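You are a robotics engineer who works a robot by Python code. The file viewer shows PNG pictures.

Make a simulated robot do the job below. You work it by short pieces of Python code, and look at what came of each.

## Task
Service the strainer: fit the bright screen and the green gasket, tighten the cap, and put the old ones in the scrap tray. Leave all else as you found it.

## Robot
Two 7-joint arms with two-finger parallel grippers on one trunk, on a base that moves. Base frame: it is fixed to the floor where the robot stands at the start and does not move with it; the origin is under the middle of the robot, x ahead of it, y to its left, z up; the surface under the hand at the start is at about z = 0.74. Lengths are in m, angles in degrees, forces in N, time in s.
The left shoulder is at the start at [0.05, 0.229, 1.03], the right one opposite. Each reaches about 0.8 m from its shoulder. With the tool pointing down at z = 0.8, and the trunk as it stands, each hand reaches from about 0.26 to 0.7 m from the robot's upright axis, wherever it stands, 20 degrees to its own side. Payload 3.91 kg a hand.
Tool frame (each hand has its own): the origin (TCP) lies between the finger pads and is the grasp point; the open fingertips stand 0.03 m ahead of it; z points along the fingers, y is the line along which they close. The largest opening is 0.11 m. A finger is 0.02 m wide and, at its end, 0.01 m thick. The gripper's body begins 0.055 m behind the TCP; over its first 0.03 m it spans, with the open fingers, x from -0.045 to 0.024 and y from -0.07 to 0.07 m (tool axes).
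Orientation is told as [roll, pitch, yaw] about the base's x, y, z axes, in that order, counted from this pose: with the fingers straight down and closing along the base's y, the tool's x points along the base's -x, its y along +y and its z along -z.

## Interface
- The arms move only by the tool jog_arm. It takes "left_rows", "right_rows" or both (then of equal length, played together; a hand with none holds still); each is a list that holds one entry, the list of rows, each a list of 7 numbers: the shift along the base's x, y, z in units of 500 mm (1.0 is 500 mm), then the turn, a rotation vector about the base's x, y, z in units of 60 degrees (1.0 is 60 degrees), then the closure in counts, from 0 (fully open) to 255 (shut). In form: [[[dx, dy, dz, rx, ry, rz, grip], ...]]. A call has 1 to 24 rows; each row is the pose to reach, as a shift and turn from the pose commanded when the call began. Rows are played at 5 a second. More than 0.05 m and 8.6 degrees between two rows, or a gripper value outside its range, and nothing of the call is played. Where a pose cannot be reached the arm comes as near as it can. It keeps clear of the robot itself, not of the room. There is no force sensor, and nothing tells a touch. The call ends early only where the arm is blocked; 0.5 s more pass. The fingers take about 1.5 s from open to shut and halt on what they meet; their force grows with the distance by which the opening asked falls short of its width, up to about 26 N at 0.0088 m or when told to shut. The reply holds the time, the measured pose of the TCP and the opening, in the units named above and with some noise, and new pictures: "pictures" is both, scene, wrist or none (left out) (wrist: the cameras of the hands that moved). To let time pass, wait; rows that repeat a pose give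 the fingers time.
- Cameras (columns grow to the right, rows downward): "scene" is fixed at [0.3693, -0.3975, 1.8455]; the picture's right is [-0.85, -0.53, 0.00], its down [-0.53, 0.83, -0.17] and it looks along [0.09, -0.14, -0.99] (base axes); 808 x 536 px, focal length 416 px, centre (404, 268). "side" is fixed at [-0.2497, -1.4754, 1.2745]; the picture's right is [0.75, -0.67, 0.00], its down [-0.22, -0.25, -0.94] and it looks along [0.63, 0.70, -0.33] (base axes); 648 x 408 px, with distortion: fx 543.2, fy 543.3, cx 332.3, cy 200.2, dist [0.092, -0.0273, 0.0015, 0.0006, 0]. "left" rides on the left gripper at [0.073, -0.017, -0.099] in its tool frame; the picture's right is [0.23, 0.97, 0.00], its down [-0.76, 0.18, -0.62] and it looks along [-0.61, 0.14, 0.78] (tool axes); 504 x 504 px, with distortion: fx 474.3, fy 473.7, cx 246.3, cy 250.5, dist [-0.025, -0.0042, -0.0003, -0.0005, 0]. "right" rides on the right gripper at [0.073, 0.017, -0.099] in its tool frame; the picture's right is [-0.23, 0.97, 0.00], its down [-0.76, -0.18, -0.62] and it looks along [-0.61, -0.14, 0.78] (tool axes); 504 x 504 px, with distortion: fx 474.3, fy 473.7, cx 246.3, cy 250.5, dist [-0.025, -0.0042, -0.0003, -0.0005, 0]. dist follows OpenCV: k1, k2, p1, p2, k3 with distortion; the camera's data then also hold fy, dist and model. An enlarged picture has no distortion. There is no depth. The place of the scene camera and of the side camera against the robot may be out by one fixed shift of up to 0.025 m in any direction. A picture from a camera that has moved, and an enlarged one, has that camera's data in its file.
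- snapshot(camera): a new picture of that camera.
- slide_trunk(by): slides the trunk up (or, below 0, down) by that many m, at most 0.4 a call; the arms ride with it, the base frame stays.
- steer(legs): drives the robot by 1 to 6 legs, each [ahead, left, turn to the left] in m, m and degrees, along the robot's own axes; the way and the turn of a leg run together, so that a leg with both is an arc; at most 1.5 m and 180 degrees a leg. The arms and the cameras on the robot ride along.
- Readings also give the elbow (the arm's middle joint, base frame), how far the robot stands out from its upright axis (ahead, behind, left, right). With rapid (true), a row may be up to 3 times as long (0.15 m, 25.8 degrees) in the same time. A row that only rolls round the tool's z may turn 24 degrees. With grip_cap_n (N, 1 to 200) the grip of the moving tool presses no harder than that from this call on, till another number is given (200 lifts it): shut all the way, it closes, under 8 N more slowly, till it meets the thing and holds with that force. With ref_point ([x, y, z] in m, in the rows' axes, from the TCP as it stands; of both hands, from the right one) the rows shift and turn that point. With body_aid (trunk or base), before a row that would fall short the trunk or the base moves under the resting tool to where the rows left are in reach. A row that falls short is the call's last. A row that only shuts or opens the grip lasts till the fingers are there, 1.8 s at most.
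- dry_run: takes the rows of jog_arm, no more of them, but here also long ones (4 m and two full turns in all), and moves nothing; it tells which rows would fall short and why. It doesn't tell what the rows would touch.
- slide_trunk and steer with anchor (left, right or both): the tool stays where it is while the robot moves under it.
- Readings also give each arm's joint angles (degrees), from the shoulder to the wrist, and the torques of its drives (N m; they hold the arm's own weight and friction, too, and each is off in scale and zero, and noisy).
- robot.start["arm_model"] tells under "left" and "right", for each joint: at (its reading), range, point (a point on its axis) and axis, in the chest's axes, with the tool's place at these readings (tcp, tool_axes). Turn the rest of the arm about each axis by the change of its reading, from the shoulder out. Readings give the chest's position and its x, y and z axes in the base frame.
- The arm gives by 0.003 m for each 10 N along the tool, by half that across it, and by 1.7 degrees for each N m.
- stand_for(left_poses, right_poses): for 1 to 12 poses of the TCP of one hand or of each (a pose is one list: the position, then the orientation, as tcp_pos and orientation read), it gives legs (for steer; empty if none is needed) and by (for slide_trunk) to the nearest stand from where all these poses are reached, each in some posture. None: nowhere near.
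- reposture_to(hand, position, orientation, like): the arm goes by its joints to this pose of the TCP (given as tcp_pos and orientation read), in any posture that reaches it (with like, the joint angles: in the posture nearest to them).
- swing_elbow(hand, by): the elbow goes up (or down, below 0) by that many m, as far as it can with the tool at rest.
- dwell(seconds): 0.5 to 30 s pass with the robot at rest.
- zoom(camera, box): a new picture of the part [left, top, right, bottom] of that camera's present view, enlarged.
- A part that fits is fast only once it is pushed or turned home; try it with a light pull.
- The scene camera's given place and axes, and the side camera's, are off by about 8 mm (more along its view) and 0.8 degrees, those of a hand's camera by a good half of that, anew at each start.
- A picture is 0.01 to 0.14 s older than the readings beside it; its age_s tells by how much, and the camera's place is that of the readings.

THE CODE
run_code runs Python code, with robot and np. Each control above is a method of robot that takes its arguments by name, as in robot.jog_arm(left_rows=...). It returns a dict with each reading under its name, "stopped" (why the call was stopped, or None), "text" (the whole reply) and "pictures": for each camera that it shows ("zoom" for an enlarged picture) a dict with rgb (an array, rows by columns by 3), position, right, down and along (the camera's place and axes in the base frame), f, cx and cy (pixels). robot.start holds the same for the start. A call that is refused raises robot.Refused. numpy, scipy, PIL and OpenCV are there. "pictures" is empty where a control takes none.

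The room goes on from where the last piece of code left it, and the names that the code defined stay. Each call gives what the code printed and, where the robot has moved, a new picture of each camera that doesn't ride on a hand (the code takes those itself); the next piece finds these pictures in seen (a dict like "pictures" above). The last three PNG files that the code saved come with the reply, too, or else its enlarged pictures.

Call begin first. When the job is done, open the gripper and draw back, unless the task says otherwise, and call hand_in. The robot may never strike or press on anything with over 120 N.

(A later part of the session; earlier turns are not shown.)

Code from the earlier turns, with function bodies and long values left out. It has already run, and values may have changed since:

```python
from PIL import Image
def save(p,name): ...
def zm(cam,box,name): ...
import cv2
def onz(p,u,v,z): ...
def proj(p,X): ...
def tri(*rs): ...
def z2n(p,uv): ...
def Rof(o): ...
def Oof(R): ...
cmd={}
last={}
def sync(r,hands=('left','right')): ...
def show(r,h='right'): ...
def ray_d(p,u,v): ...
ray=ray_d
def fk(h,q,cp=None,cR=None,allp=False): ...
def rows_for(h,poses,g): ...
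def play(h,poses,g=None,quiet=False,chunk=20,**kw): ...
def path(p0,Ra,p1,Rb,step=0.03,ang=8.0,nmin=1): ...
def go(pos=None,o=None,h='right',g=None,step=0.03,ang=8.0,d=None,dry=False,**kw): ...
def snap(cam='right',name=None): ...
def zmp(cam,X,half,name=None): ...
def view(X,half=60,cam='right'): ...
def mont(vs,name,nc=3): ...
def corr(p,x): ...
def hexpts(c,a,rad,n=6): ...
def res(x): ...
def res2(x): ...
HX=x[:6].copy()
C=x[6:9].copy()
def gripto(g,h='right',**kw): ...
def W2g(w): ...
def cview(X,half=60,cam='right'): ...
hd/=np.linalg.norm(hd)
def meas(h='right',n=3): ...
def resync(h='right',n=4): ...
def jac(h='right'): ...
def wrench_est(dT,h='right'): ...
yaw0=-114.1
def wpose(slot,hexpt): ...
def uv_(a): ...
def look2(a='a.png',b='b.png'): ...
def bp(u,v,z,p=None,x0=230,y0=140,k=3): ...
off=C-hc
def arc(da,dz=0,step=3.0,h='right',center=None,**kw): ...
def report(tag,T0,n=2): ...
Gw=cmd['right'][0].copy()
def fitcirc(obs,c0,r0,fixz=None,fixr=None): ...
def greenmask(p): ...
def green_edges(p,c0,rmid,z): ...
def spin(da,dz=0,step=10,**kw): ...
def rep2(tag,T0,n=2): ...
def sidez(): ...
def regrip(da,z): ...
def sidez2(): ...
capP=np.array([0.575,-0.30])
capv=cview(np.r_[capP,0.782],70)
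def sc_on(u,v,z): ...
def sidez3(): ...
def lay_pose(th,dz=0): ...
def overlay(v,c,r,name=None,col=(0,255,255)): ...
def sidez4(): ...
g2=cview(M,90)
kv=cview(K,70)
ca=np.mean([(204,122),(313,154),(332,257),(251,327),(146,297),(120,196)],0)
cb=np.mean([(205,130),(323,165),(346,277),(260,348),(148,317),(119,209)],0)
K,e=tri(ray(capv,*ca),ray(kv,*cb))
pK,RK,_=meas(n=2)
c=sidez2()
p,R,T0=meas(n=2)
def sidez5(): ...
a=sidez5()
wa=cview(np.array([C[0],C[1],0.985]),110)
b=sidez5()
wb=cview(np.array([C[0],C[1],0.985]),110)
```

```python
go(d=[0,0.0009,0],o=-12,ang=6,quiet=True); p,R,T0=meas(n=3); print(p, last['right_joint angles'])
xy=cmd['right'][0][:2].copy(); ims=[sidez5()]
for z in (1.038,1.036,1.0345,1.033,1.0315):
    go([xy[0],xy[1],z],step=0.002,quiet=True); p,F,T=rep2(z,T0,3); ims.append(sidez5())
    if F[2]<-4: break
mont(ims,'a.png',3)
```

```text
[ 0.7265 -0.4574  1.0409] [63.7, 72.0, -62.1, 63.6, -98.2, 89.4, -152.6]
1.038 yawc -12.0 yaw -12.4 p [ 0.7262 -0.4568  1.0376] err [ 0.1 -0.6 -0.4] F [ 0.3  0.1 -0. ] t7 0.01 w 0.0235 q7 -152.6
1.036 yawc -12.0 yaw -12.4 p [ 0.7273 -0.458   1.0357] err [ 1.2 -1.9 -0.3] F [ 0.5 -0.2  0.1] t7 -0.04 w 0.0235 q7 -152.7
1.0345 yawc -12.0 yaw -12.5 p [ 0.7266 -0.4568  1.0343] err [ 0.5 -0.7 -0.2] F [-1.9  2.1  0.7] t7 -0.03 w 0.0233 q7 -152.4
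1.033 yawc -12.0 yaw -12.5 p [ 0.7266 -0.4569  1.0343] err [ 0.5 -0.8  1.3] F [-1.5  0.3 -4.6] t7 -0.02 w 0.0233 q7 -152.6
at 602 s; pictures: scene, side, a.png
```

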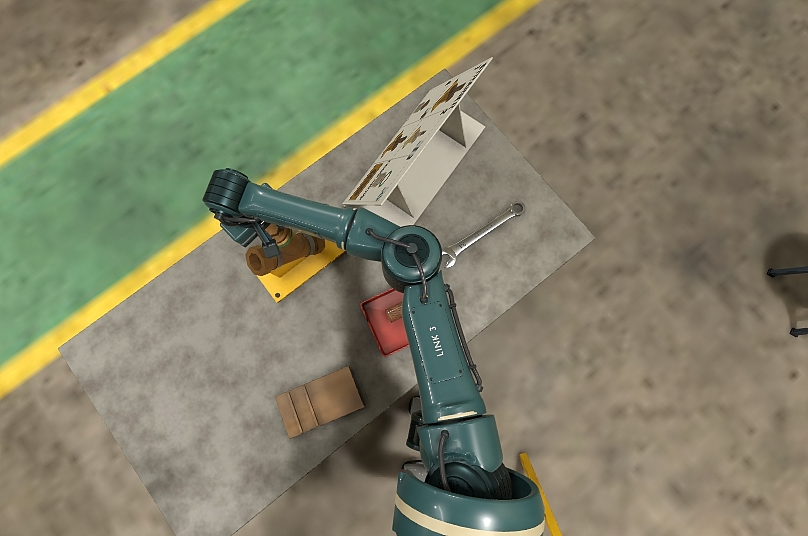

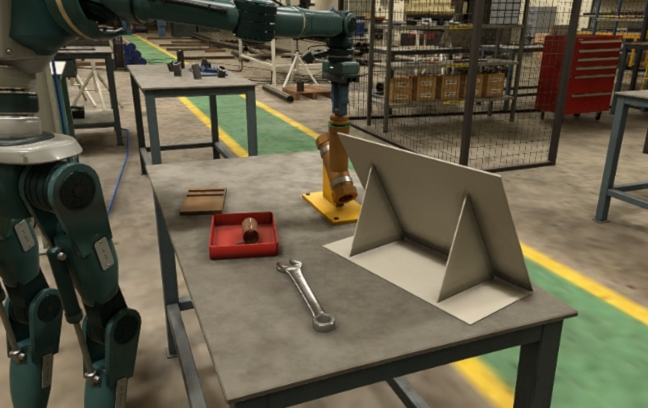

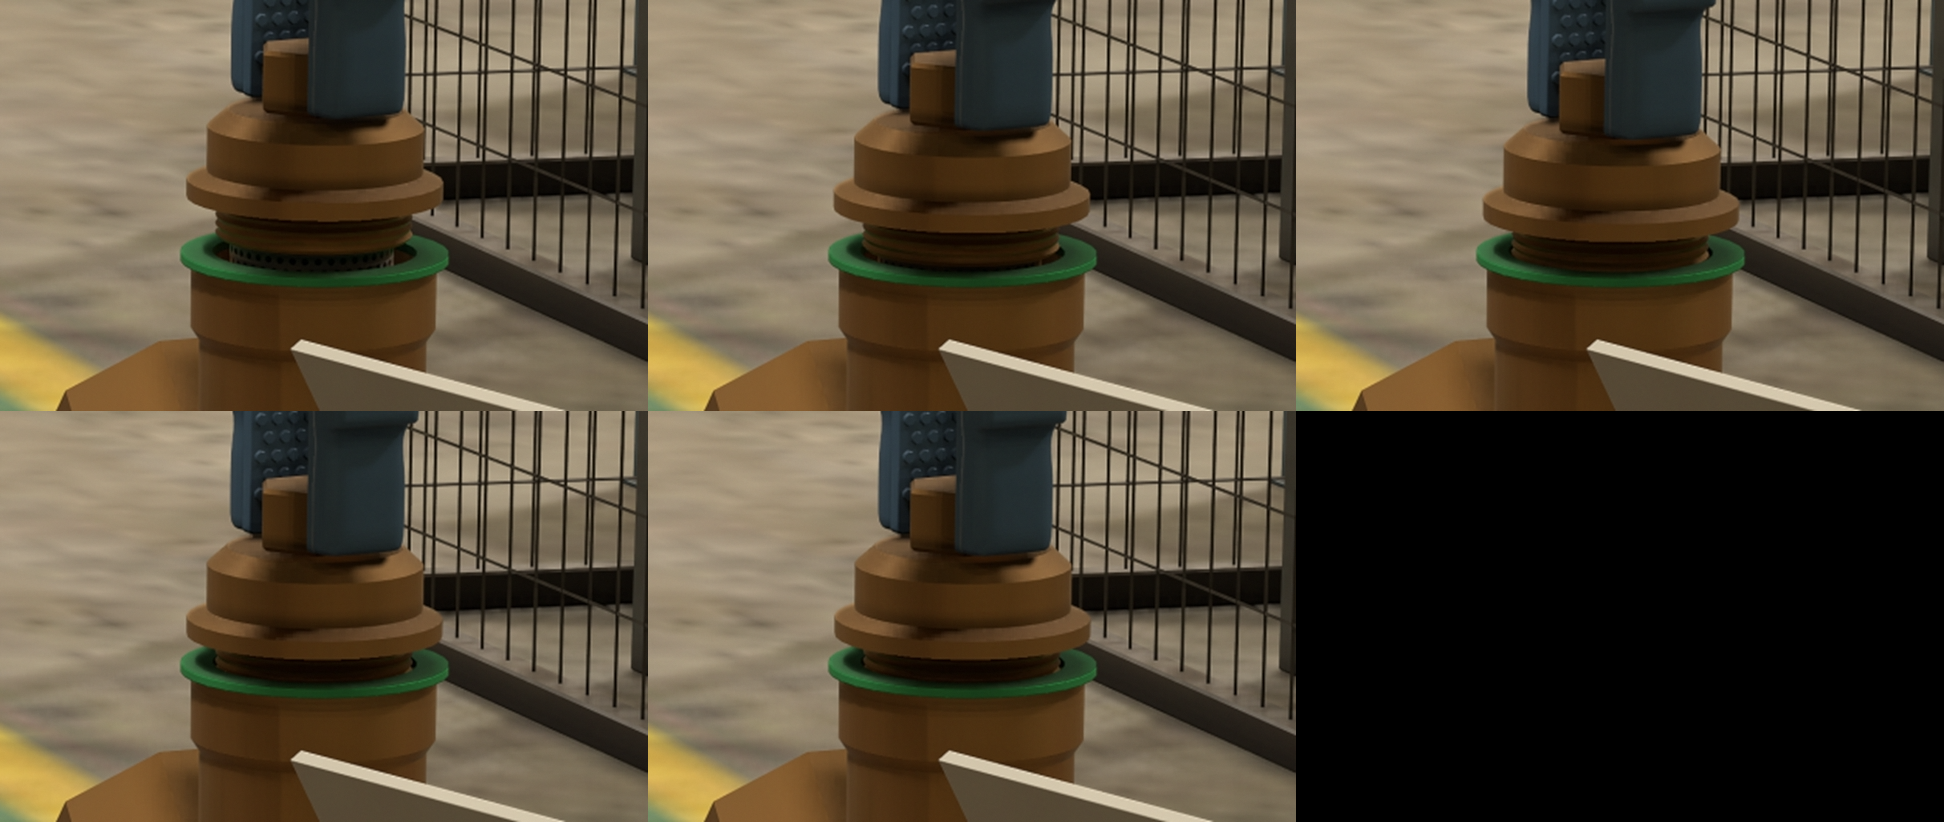

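```python
ims=[sidez5()]; back=0
for k in range(5):
    spin(-60,-0.00037,step=8,quiet=True); back+=60; p,F,T=rep2(back,T0); ims.append(sidez5())
    if abs(T[6])>0.35 or last['right_width']>0.0245: break
mont(ims,'a.png',3)
```

```text
60 yawc -72.0 yaw -72.4 p [ 0.7265 -0.4571  1.0339] err [ 0.4 -1.   1.3] F [-0.4  0.2 -5.2] t7 0.07 w 0.0233 q7 -92.9
120 yawc -132.0 yaw -132.2 p [ 0.726  -0.4573  1.0334] err [-0.1 -1.2  1.1] F [-4.7  0.7 -4.6] t7 0.08 w 0.0233 q7 -33.0
180 yawc 168.0 yaw 167.6 p [ 0.7258 -0.4571  1.033 ] err [-0.3 -1.   1.1] F [-5.   0.5 -4.2] t7 -0.02 w 0.0233 q7 27.4
240 yawc 108.0 yaw 107.6 p [ 0.7259 -0.4571  1.0326] err [-0.2 -1.   1.1] F [-9.   0.8 -4.2] t7 0.07 w 0.0233 q7 87.3
300 yawc 48.0 yaw 47.6 p [ 0.7261 -0.4571  1.0322] err [-0. -1.  1.] F [-5.1  0.7 -4.9] t7 0.05 w 0.0233 q7 147.4
at 617 s; pictures: scene, side, a.png
```

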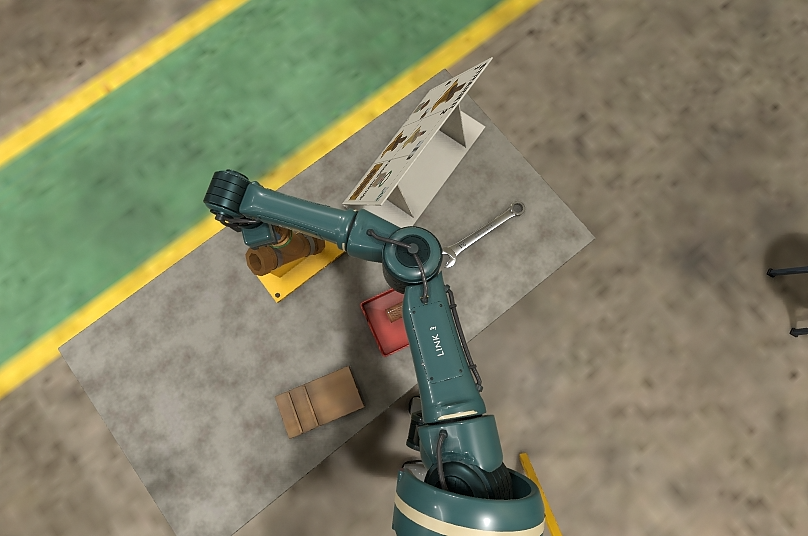

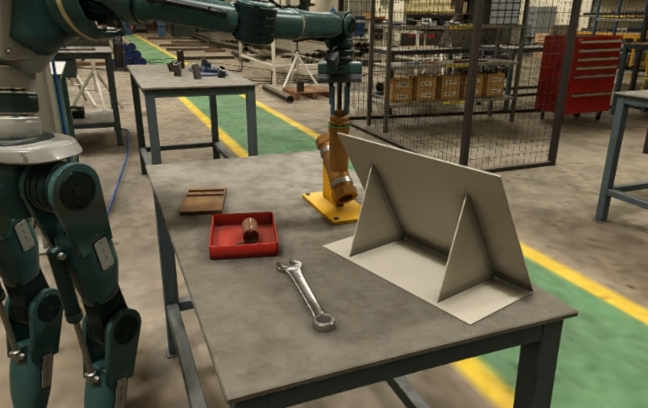

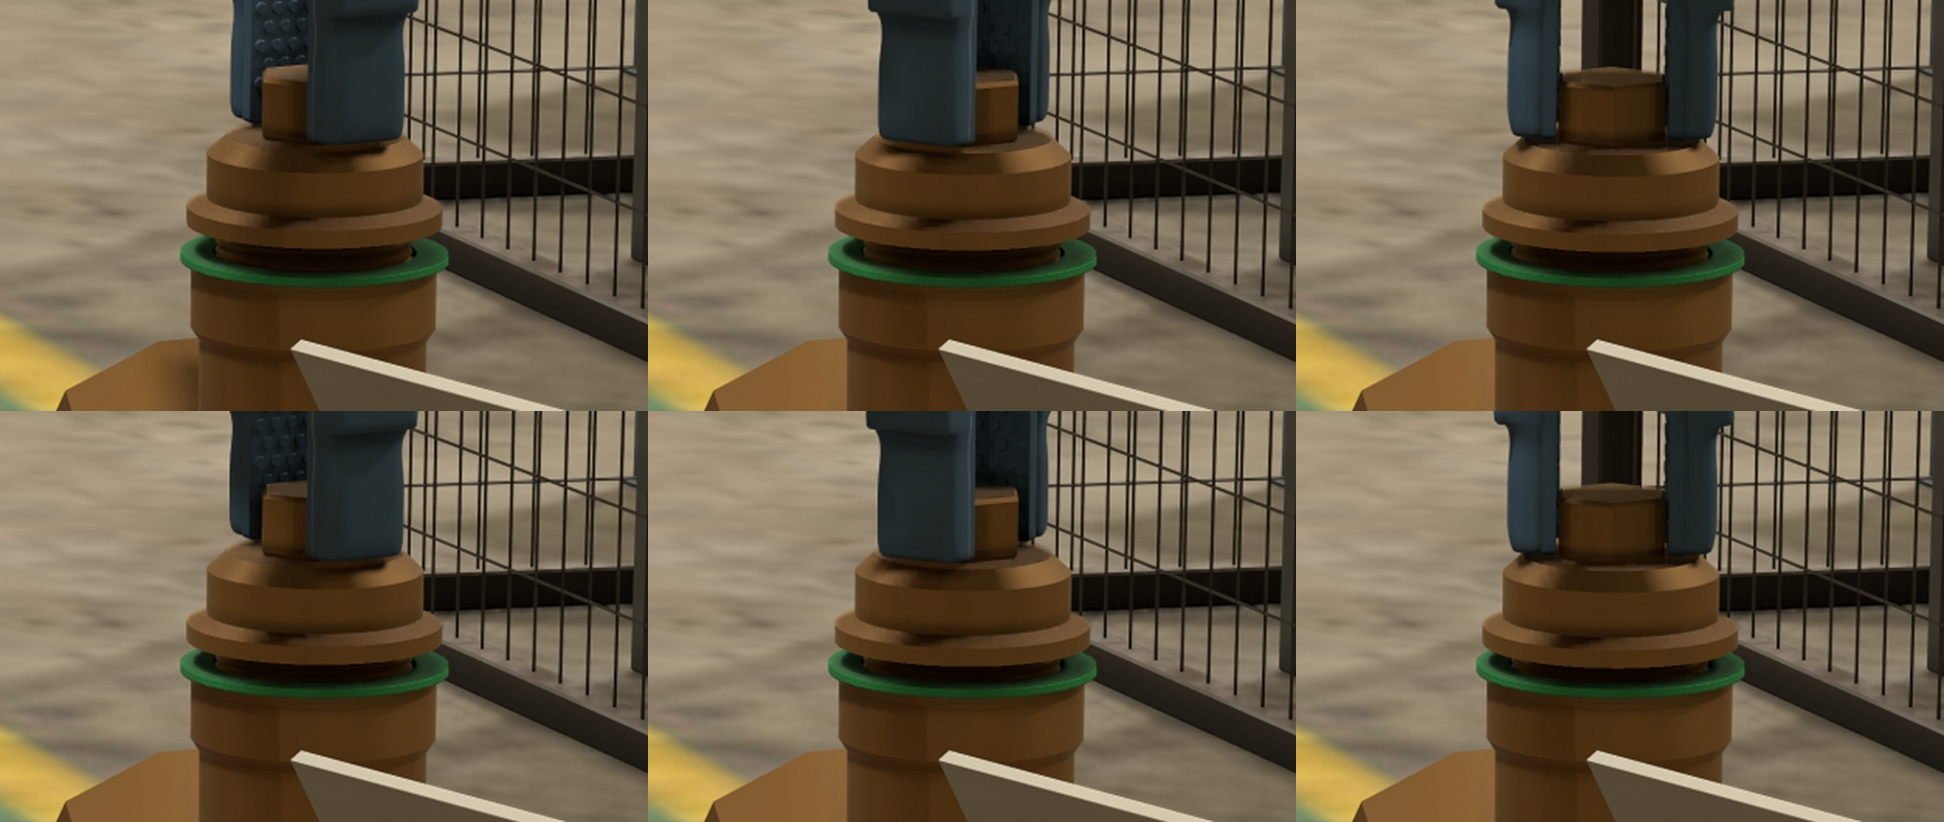

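```python
go(d=[0,0,0.0035],quiet=True); p,F,T=rep2('pull',T0); zc_=p[2]
go(d=[0,0,-0.0025],quiet=True)
def regrip2(da,z):
    gripto(W2g(0.042),quiet=True)
    go([xy[0],xy[1]+0.0005,z+0.003],quiet=True)
    spin(da,0,step=20,quiet=True)
    go([xy[0],xy[1]+0.0005,z],quiet=True)
    p,R,T=meas(n=2); gripto(255,quiet=True); return p,T
ims=[]
if zc_<1.0332:
    for z in (1.0326,1.0307):
        p0,T0=regrip2(300,z); print(p0,last['right_width'],last['right_joint angles'][6])
        stop=False
        for k in range(5):
            spin(-60,-0.0004,step=10,quiet=True); back+=60; p,F,T=rep2(back,T0,1)
            if abs(T[6])>0.35 or last['right_width']>0.0245: stop=True; break
        ims.append(sidez5())
        if stop: break
    mont(ims,'a.png',2)
```

```text
pull yawc 48.0 yaw 47.7 p [ 0.7262 -0.4571  1.0323] err [ 0.1 -1.  -2.4] F [ 1.4 -1.   6.1] t7 -0.09 w 0.0233 q7 147.5
[ 0.7263 -0.4563  1.033 ] 0.0236 -152.7
360 yawc -72.0 yaw -72.2 p [ 0.7267 -0.4562  1.0315] err [ 0.6 -0.6 -0.7] F [0.  2.7 0.4] t7 0.05 w 0.0236 q7 -92.9
420 yawc -132.0 yaw -132.3 p [ 0.7261 -0.4576  1.0322] err [-0.  -2.   0.4] F [-2.   3.6  0.9] t7 0.05 w 0.0236 q7 -32.9
480 yawc 168.0 yaw 167.7 p [ 0.7262 -0.4576  1.0318] err [ 0.1 -2.   0.4] F [0.3 3.1 1. ] t7 0.03 w 0.0236 q7 27.5
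540 yawc 108.0 yaw 107.7 p [ 0.7262 -0.4563  1.0302] err [ 0.1 -0.7 -0.8] F [-2.7  3.6  1.1] t7 0.04 w 0.0236 q7 87.3
600 yawc 48.0 yaw 47.8 p [ 0.7262 -0.4563  1.0298] err [ 0.1 -0.7 -0.8] F [-3.   3.9  0.3] t7 0.06 w 0.0236 q7 147.0
[ 0.7258 -0.457   1.0307] 0.0236 -152.8
660 yawc -72.0 yaw -72.5 p [ 0.7258 -0.4573  1.0303] err [-0.3 -1.7  0. ] F [-4.   2.8 -0.2] t7 0.04 w 0.0236 q7 -92.7
720 yawc -132.0 yaw -132.7 p [ 0.7269 -0.4553  1.0311] err [0.8 0.3 1.2] F [-0.4  2.9 -2.2] t7 0.02 w 0.0237 q7 -32.3
780 yawc 168.0 yaw 167.6 p [ 0.7269 -0.4555  1.0308] err [0.8 0.1 1.3] F [-0.5  2.5 -0.2] t7 0.01 w 0.0236 q7 27.6
840 yawc 108.0 yaw 107.5 p [ 0.7248 -0.4578  1.0313] err [-1.3 -2.2  2.2] F [ 1.   3.  -0.2] t7 -0.05 w 0.0235 q7 87.5
900 yawc 48.0 yaw 47.5 p [ 0.7247 -0.4578  1.0309] err [-1.4 -2.2  2.2] F [-2.   4.  -1.7] t7 0.08 w 0.0235 q7 147.3
at 653 s; pictures: scene, side, a.png
```

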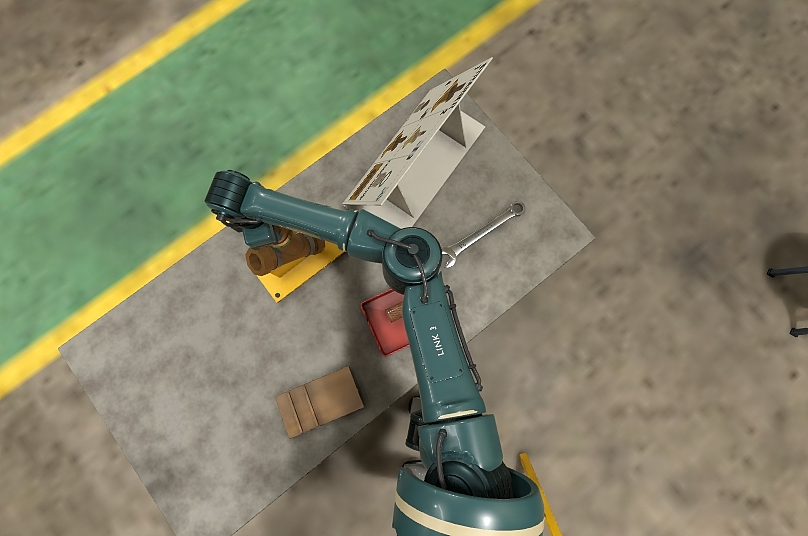

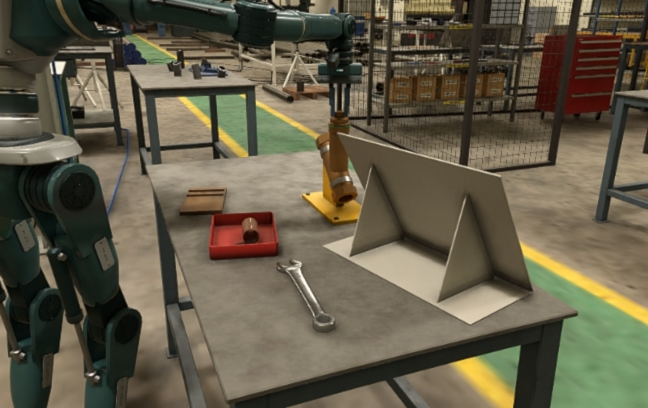

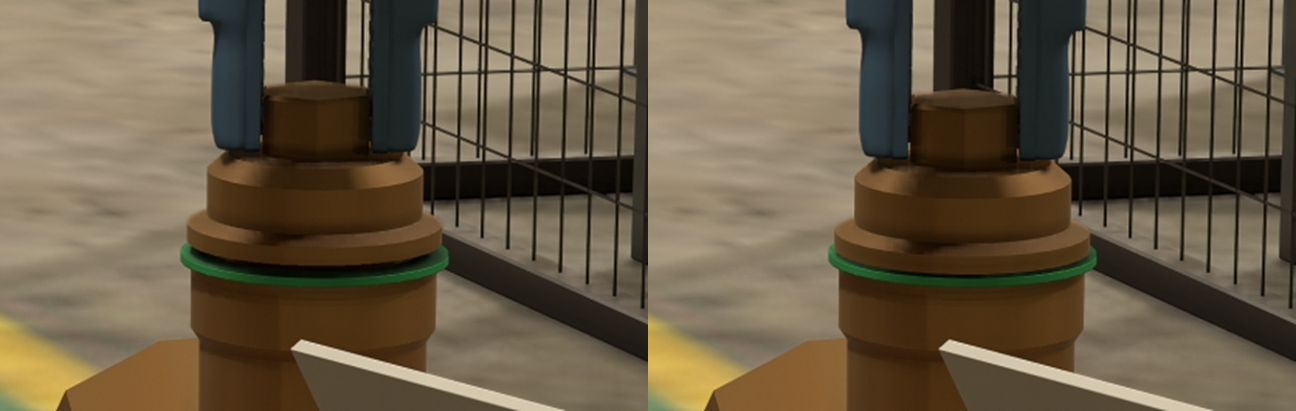

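```python
p0,T0=regrip2(300,1.029); print(p0,last['right_width'],last['right_joint angles'][6]); w0=last['right_width']
log=[]
for k in range(19):
    spin(-15,-0.0001,step=5,quiet=True); back+=15; p,F,T=rep2(back,T0,2); log.append((back,T[6]))
    if last['right_width']>w0+0.0007: break
save(sidez5(),'a.png'); snap('right','b.png');
```

```text
[ 0.7267 -0.4549  1.0294] 0.0238 -152.5
915 yawc -27.0 yaw -27.3 p [ 0.7266 -0.4554  1.0293] err [0.5 0.2 0.4] F [ 2.4  1.  -1.7] t7 0.03 w 0.0236 q7 -137.9
930 yawc -42.0 yaw -42.3 p [ 0.7267 -0.4553  1.0292] err [0.6 0.3 0.4] F [5.1 1.  0.2] t7 -0.02 w 0.0236 q7 -122.8
945 yawc -57.0 yaw -57.2 p [ 0.7267 -0.4553  1.0291] err [0.6 0.3 0.4] F [-1.9 -0.4 -0.1] t7 -0.03 w 0.0236 q7 -107.9
960 yawc -72.0 yaw -72.3 p [ 0.7268 -0.4553  1.029 ] err [0.7 0.3 0.4] F [-6.3  0.2 -0.6] t7 0.08 w 0.0234 q7 -93.0
975 yawc -87.0 yaw -87.1 p [ 0.7265 -0.4568  1.0293] err [ 0.4 -1.2  0.8] F [ 0.1 -1.  -0.2] t7 -0.06 w 0.0234 q7 -78.0
990 yawc -102.0 yaw -102.4 p [ 0.7265 -0.4568  1.0292] err [ 0.4 -1.2  0.8] F [-3.   1.4 -1.9] t7 0.00 w 0.0232 q7 -62.8
1005 yawc -117.0 yaw -117.3 p [ 0.7266 -0.4568  1.0291] err [ 0.5 -1.2  0.8] F [-3.9  1.7 -1. ] t7 0.03 w 0.0232 q7 -47.7
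1020 yawc -132.0 yaw -132.1 p [ 0.7267 -0.4568  1.029 ] err [ 0.6 -1.2  0.8] F [-4.8  1.4 -3.5] t7 0.11 w 0.0232 q7 -33.0
1035 yawc -147.0 yaw -146.8 p [ 0.7267 -0.4569  1.0289] err [ 0.6 -1.3  0.8] F [-6.7  1.5 -0.3] t7 0.24 w 0.0235 q7 -18.1
1050 yawc -162.0 yaw -161.6 p [ 0.7269 -0.4569  1.0288] err [ 0.8 -1.3  0.8] F [-5.6  2.3 -2.7] t7 0.46 w 0.0236 q7 -3.3
1065 yawc -177.0 yaw -176.8 p [ 0.7263 -0.4563  1.0283] err [ 0.2 -0.7  0.4] F [-4.   2.4 -0.1] t7 0.38 w 0.026 q7 12.1
at 681 s; pictures: scene, side, a.png, b.png
```

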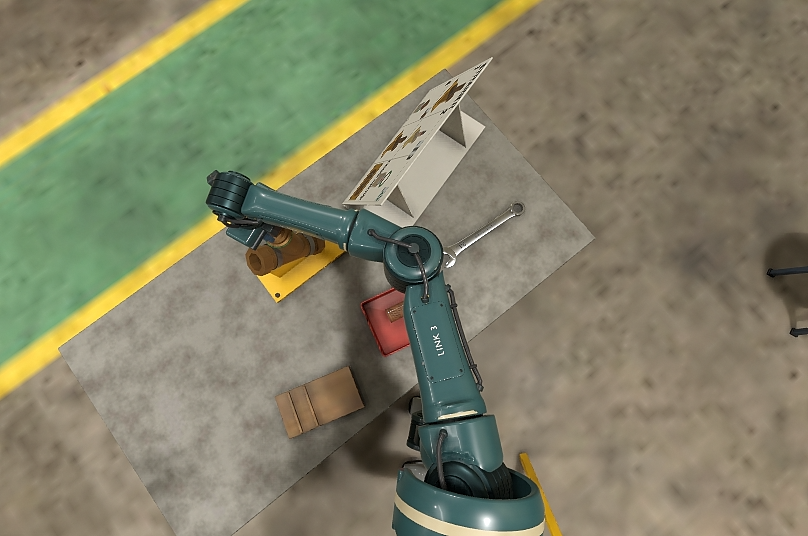

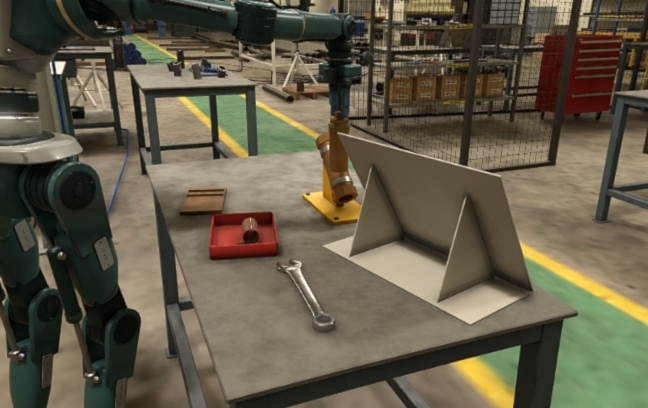

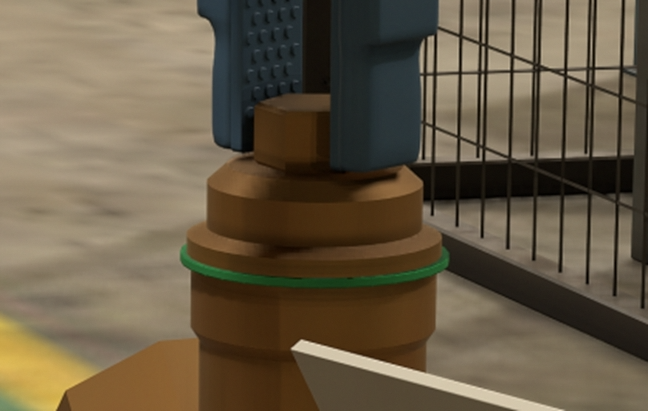

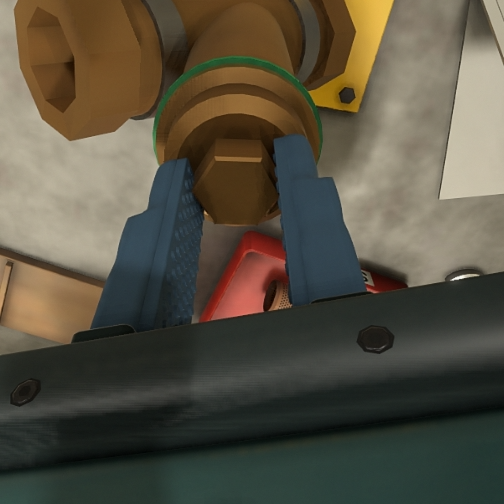

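```python
spin(12,0,quiet=True)
gripto(W2g(0.05),quiet=True)
go(d=[0,0,0.06],step=0.015,quiet=True); meas(n=1)
hv=cview(C,70)
im=hv['rgb'].copy()
for X in hexpts(C+[0,0,0.0003],np.radians(18),0.0132):
    u,v=proj(hv,X); cv2.circle(im,(int(round(u)),int(round(v))),2,(0,255,255),-1)
Image.fromarray(im).save('a.png')
go([0.58,-0.46,1.12],-140,quiet=True)
go([0.40,-0.56,1.10],yaw0,quiet=True)
go([0.36,-0.68,0.98],quiet=True)
sc_hex=robot.zoom(camera='scene',box=[232,205,322,265])['pictures']['zoom']; save(sc_hex,'b.png')
r=robot.slide_trunk(by=1.22-last['chest position'][2]); last.update(r); print(r['chest position'],resync())
go([Gw[0],Gw[1],0.85],yaw0,step=0.025); meas(n=1)
wv=corr(snap('right'),HX)
im=wv['rgb'].copy()
for k in np.arange(-0.12,0.061,0.01):
    u,v=proj(wv,np.r_[0.354,-0.767,0.749]+hd*k); cv2.circle(im,(int(u),int(v)),2,(255,0,0),-1)
Image.fromarray(im).save('c.png')
```

```text
[0.0724, -0.1121, 1.2217] (array([ 0.3598, -0.6814,  0.9164]), array([   0.1,    0.2, -114.5]))
t 694.6 right [0.3557, -0.7659, 0.8531] [-0.4, 0.1, -113.9] w 0.0498 q [91.1, 128.7, -124.6, 71.5, -78.8, 58.3, -101.1] tau [-5.83, 0.83, 3.97, -1.15, -0.1, -0.21, 0.06] stopped None
at 695 s; pictures: scene, side, a.png, b.png, c.png
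```

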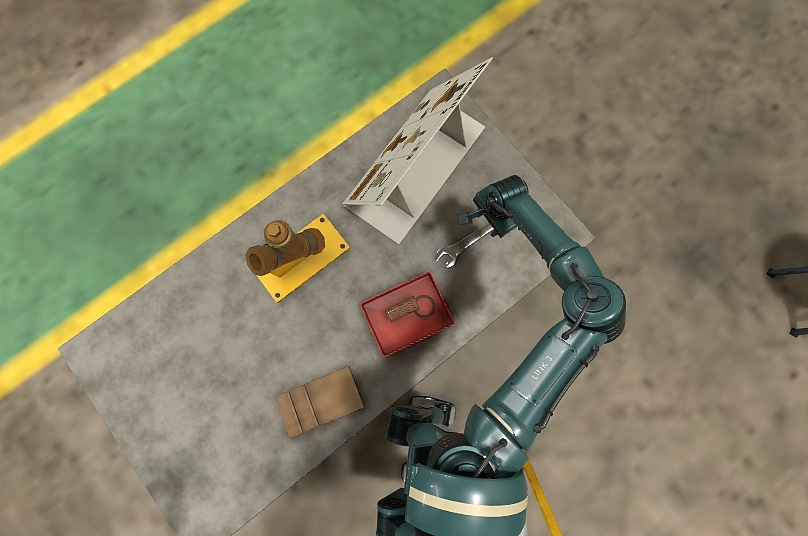

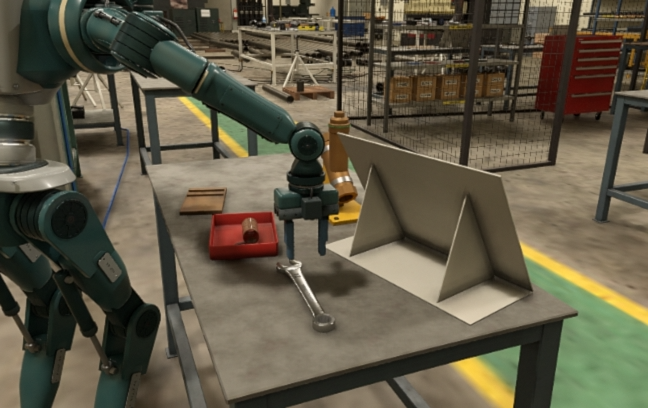

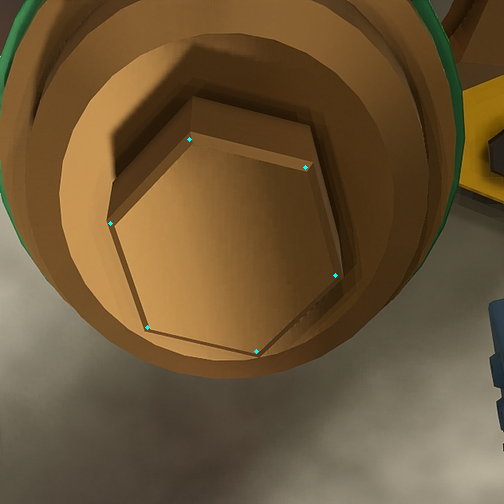

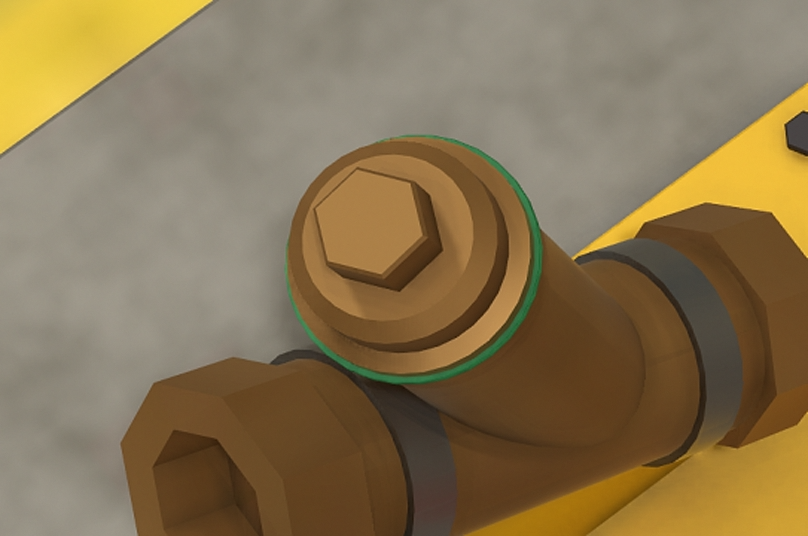

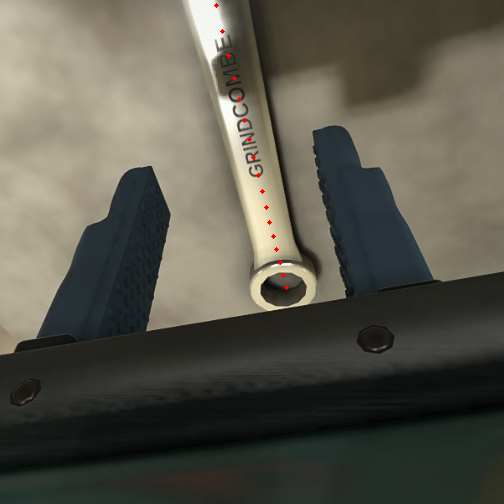

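```python
p,R,_=meas(n=1)
go([0.3535,-0.7668,0.79],step=0.015,quiet=True); p,R,T0=meas(n=2); print(p); dc=cmd['right'][0]-p
go([0.3538+dc[0]*0.7,-0.7668+dc[1]*0.7,0.7712+dc[2]],step=0.006,quiet=True); rep2('down',T0)
wa=snap('right')
gripto(255,grip_cap_n=200); pG,RG,_=meas(n=2); print(pG)
go(d=[0,0,0.03],step=0.008,quiet=True); wb=snap('right')
mont([wa,wb,g2 if False else wb],'a.png',3); zm('side',[265,235,355,325],'b.png');
```

```text
[ 0.3562 -0.7658  0.791 ]
down yawc -114.1 yaw -113.9 p [ 0.3519 -0.766   0.7709] err [0.  1.5 0.7] F [ 3.  -1.3 -2.7] t7 -0.01 w 0.0498 q7 -105.4
t 701.0 right [0.3519, -0.766, 0.7709] [-0.2, -0.1, -114.0] w 0.0247 q [109.9, 126.7, -141.9, 59.4, -81.8, 53.7, -105.4] tau [-5.06, -4.59, 3.69, -1.1, -0.05, -0.14, -0.03] stopped None
[ 0.3519 -0.766   0.7709]
at 703 s; pictures: scene, side, a.png, b.png
```

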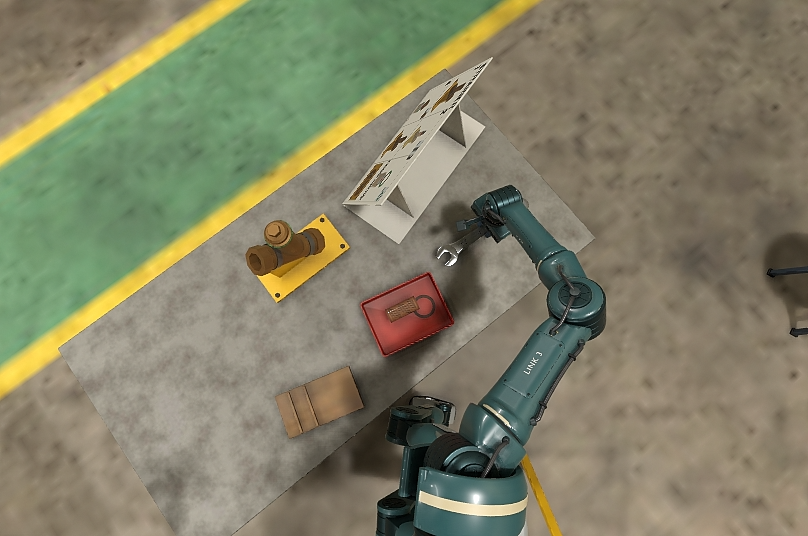

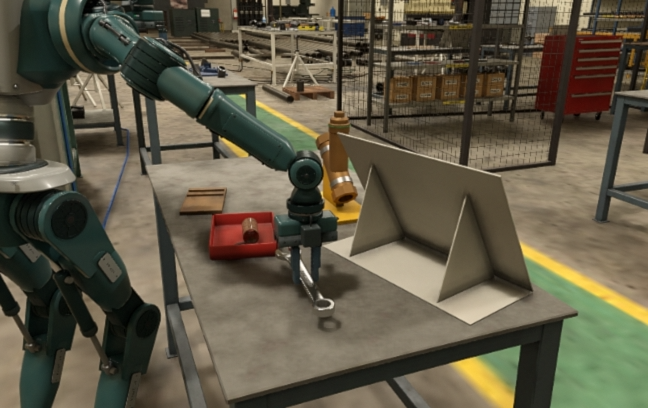

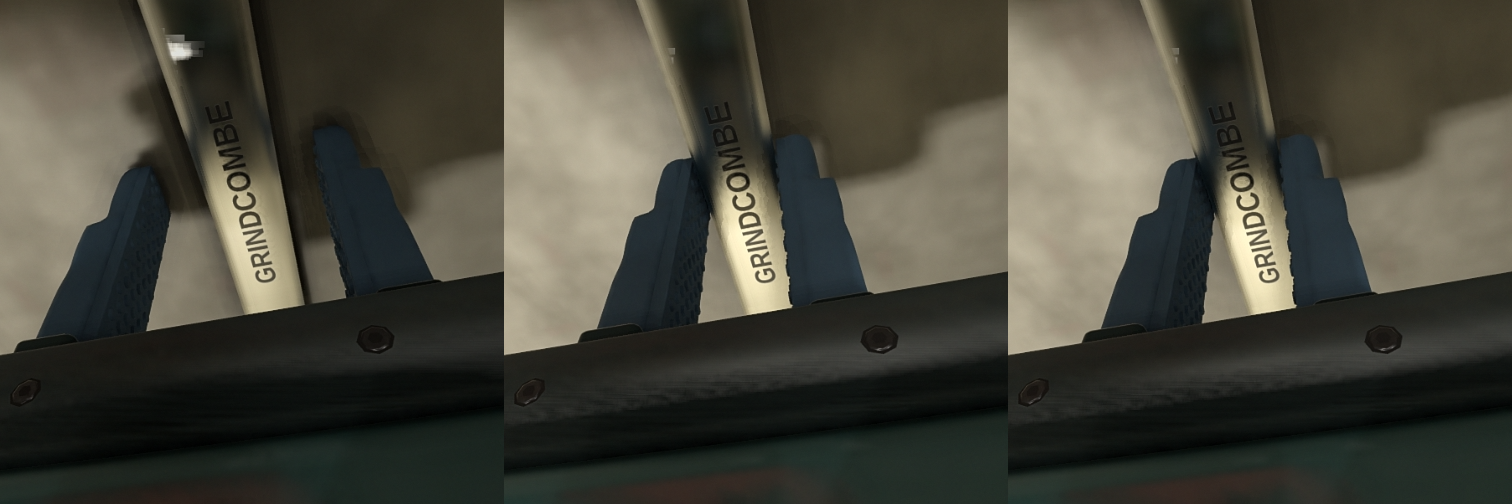

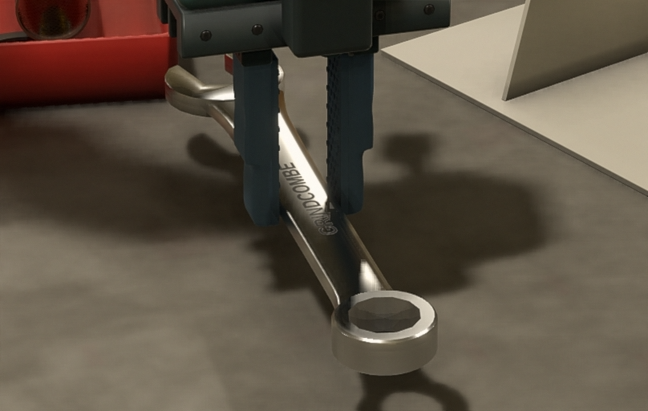

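```python
wt=np.array([0.1283,-0.0035,0.0255])
go([0.355,-0.70,0.95],step=0.025,quiet=True)
go([0.38,-0.58,1.08],step=0.025,quiet=True)
r=robot.slide_trunk(by=0.03); last.update(r); print(resync())
go([0.48,-0.40,1.11],-180,step=0.025,ang=6,quiet=True)
p,R=wpose(-42,np.r_[C[:2],1.04]-0.045*uv_(-42))
r=go(p,R,step=0.02,ang=6); print(r['right_elbow'])
if r['right_elbow'][2]<1.21:
    r=robot.swing_elbow(hand='right',by=1.23-r['right_elbow'][2]); last.update(r); print(r['right_elbow'])
print(resync())
p,R=wpose(-42,np.r_[C[:2],1.0032]-0.04*uv_(-42))
r=go(p,R,step=0.008); meas(n=1)
sc,sd=look2()
big=cv2.resize(sc['rgb'][140:500,230:530],None,fx=3,fy=3,interpolation=cv2.INTER_CUBIC); Image.fromarray(big).save('a.png')
```

```text
(array([ 0.3812, -0.5789,  1.1101]), array([  -0.2,   -0.2, -113.9]))
t 715.6 right [0.6201, -0.321, 1.0656] [0.1, -0.2, 123.1] w 0.0245 q [46.4, 74.0, -36.6, 104.4, -98.1, 103.2, 106.2] tau [9.63, 7.97, 6.22, 0.96, -0.01, -0.23, -0.04] stopped None
[0.4135, -0.5334, 1.1872]
[0.411, -0.5352, 1.2284]
(array([ 0.6189, -0.3208,  1.0652]), array([  0. ,   0.3, 123.1]))
t 720.6 right [0.6244, -0.3256, 1.0282] [0.1, -0.3, 123.0] w 0.0245 q [63.8, 78.3, -65.0, 102.8, -94.9, 90.4, 105.3] tau [10.82, 5.24, 6.34, 0.61, -0.08, -0.05, -0.01] stopped None
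at 721 s; pictures: scene, side, b.png, a.png
```

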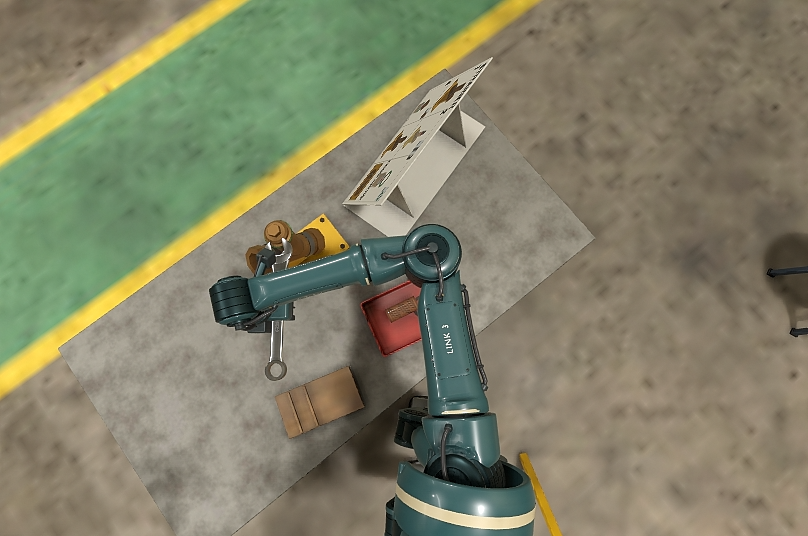

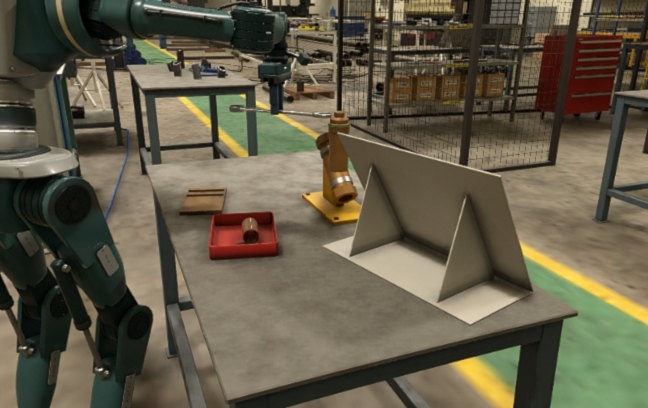

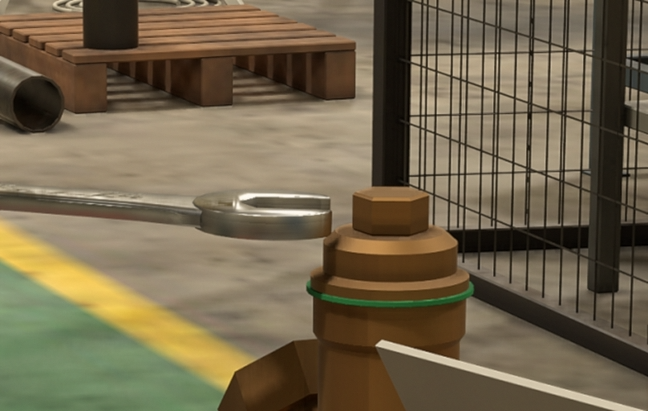

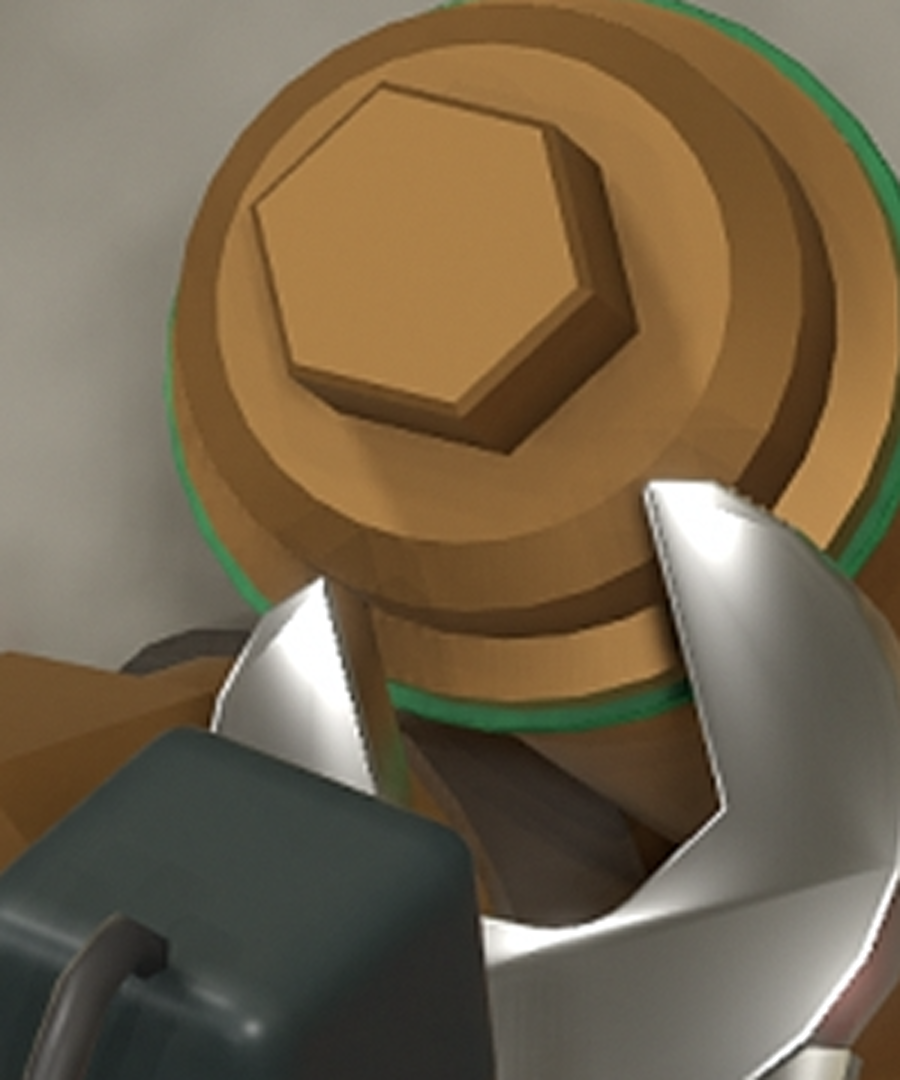

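```python
hx=np.array([bp(*uv,1.009) for uv in [(384,89),(543,130),(577,285),(457,402),(294,364),(258,208)]])
hc=hx.mean(0); ang=np.degrees(np.arctan2((hx-hc)[:,1],(hx-hc)[:,0])); print((ang%60).mean())
jw=np.array([bp(*uv,1.0067) for uv in [(324,579),(375,793),(646,486),(721,808)]])-hc
s_=uv_(-42); n_=uv_(48); print(jw@s_,jw@n_)
d1=jw[0]-jw[1]; d2=jw[2]-jw[3]; print([np.degrees(np.arctan2(d[1],d[0])) for d in (d1,d2)])
lat=((jw[0]+jw[2])/2)@n_; togo=-0.0069-jw[3]@s_; print(lat,togo)
go(d=-lat*n_+0.006*s_+[0,0,0.0012],quiet=True); p,R,T0=meas()
for k in range(4):
    go(d=0.005*s_,step=0.003,quiet=True); p,R,T=meas(n=2); F=wrench_est(T-T0); print(k,(p-cmd['right'][0])*1000,F)
    if np.linalg.norm(F[:2])>5: break
sc,sd=look2()
```

```text
18.09252166493198
[-0.023  -0.0406 -0.0226 -0.0489] [ 0.0134  0.0133 -0.0121 -0.012 ]
[np.float64(-41.70979604315756), np.float64(-42.26214166046712)]
0.0006358915013265269 0.04200123084221977
0 [ 1.2545 -0.2647  0.2   ] [-0.16   -0.6202 -0.5241  0.1234 -0.0555  0.0092]
1 [ 1.6888 -1.269   0.3   ] [-0.3122  0.2411  0.3049  0.1263 -0.1387  0.1141]
2 [ 0.1231 -0.4733  1.1   ] [ 0.2892 -0.6284  0.1849  0.1512 -0.0361  0.0941]
3 [ 1.7074 -0.4277  1.25  ] [-0.643  -0.984  -0.275   0.1252 -0.3062  0.0828]
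at 730 s; pictures: scene, side, a.png, b.png
```

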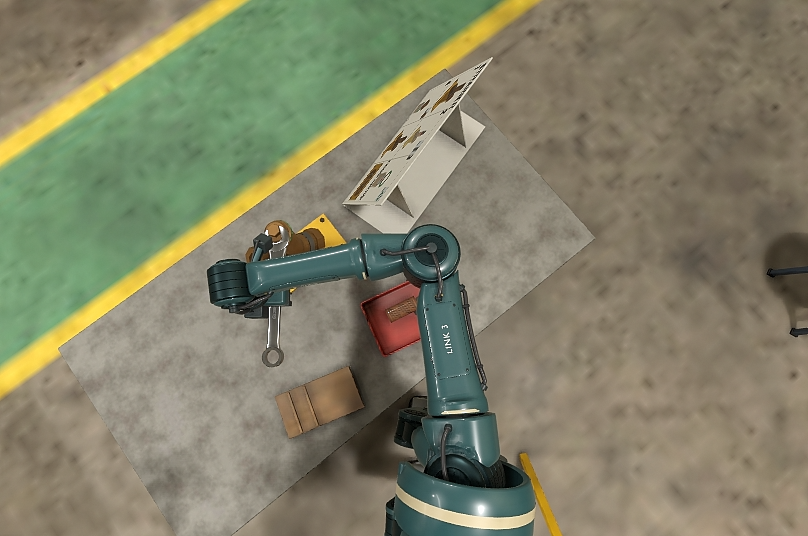

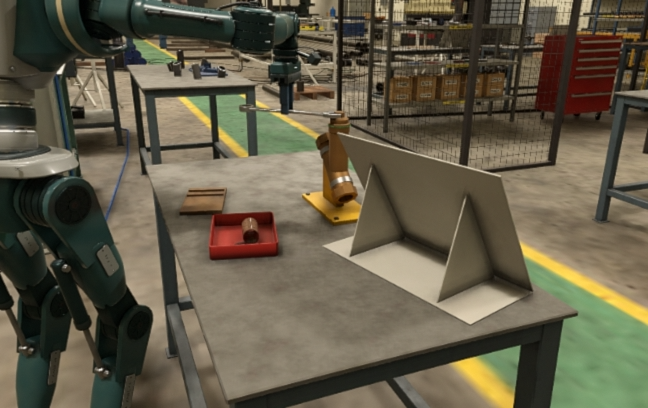

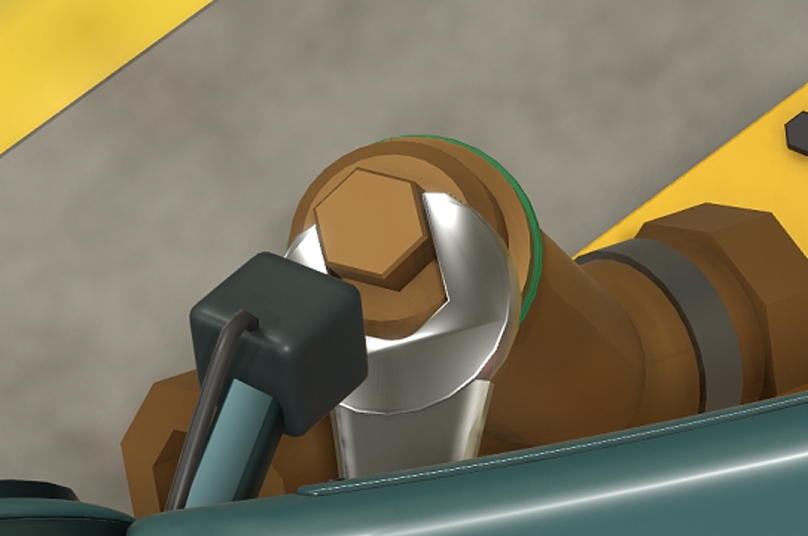

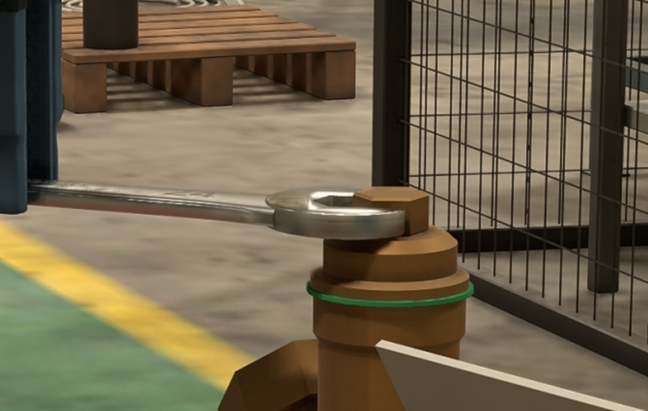

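```python
for dd_ in (0.005,0.005,0.004):
    go(d=dd_*s_,step=0.003,quiet=True); p,R,T=meas(n=2); F=wrench_est(T-T0); print((p-cmd['right'][0])*1000,F)
    if np.linalg.norm(F[:2])>4: break
p,R,T0=meas(n=4)
piv=C-np.array([0.0012,-0.0006,0]); yaw_s=Oof(cmd['right'][1])[2]
sc0=robot.zoom(camera='scene',box=[232,205,322,265])['pictures']['zoom']
tlog=[]
for k in range(9):
    arc(-5,dz=-0.00003,step=2.5,quiet=True); Mz,F=report(k,T0,3); tlog.append((5*(k+1),Mz))
    if abs(Mz)>1.3: break
sc,sd=look2(); mont([sc0,sc],'a.png',2)
```

```text
[-0.4084  1.268   1.2   ] [ 2.2774 -2.2758  0.3291  0.0749  0.0204  0.1297]
[-0.7741  0.7136 -0.3   ] [ 1.7946 -2.4577  0.4058  0.0142 -0.1237  0.0941]
[-1.5967  0.1401  0.5   ] [ 0.4762 -2.8716  0.4131  0.0477 -0.3162  0.0876]
0 yawc 118.1 yaw 118.0 err [-0.7 -0.2  1.1] Frad 0.3 Ftan -1.6 Fz 0.8 Mz7 -0.10  Mtot -0.30 w 0.0245
1 yawc 113.1 yaw 113.0 err [-0.3  0.7  1.1] Frad 0.8 Ftan -4.5 Fz 0.8 Mz7 0.05  Mtot -0.53 w 0.0245
2 yawc 108.1 yaw 108.0 err [0.6 0.2 2. ] Frad 0.9 Ftan -5.4 Fz 0.5 Mz7 0.09  Mtot -0.59 w 0.0245
3 yawc 103.1 yaw 103.2 err [-1.   0.9  1.2] Frad 1.4 Ftan -3.8 Fz 1.4 Mz7 0.04  Mtot -0.45 w 0.0245
4 yawc 98.1 yaw 98.4 err [-0.2  0.5  1.8] Frad 1.8 Ftan -4.6 Fz 1.1 Mz7 0.05  Mtot -0.53 w 0.0245
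5 yawc 93.1 yaw 93.2 err [-0.7  0.6  1. ] Frad 2.5 Ftan -3.7 Fz 0.9 Mz7 -0.05  Mtot -0.53 w 0.0245
6 yawc 88.1 yaw 88.2 err [-0.7  1.4  1.6] Frad 2.5 Ftan -4.5 Fz 0.4 Mz7 0.03  Mtot -0.55 w 0.0245
7 yawc 83.1 yaw 83.1 err [-0.2  0.5  1.7] Frad 4.2 Ftan -6.2 Fz 2.3 Mz7 -0.10  Mtot -0.88 w 0.0245
8 yawc 78.1 yaw 78.2 err [-0.2  1.7  0.5] Frad 4.9 Ftan -6.2 Fz 1.4 Mz7 -0.03  Mtot -0.84 w 0.0245
at 758 s; pictures: scene, side, b.png, a.png
```

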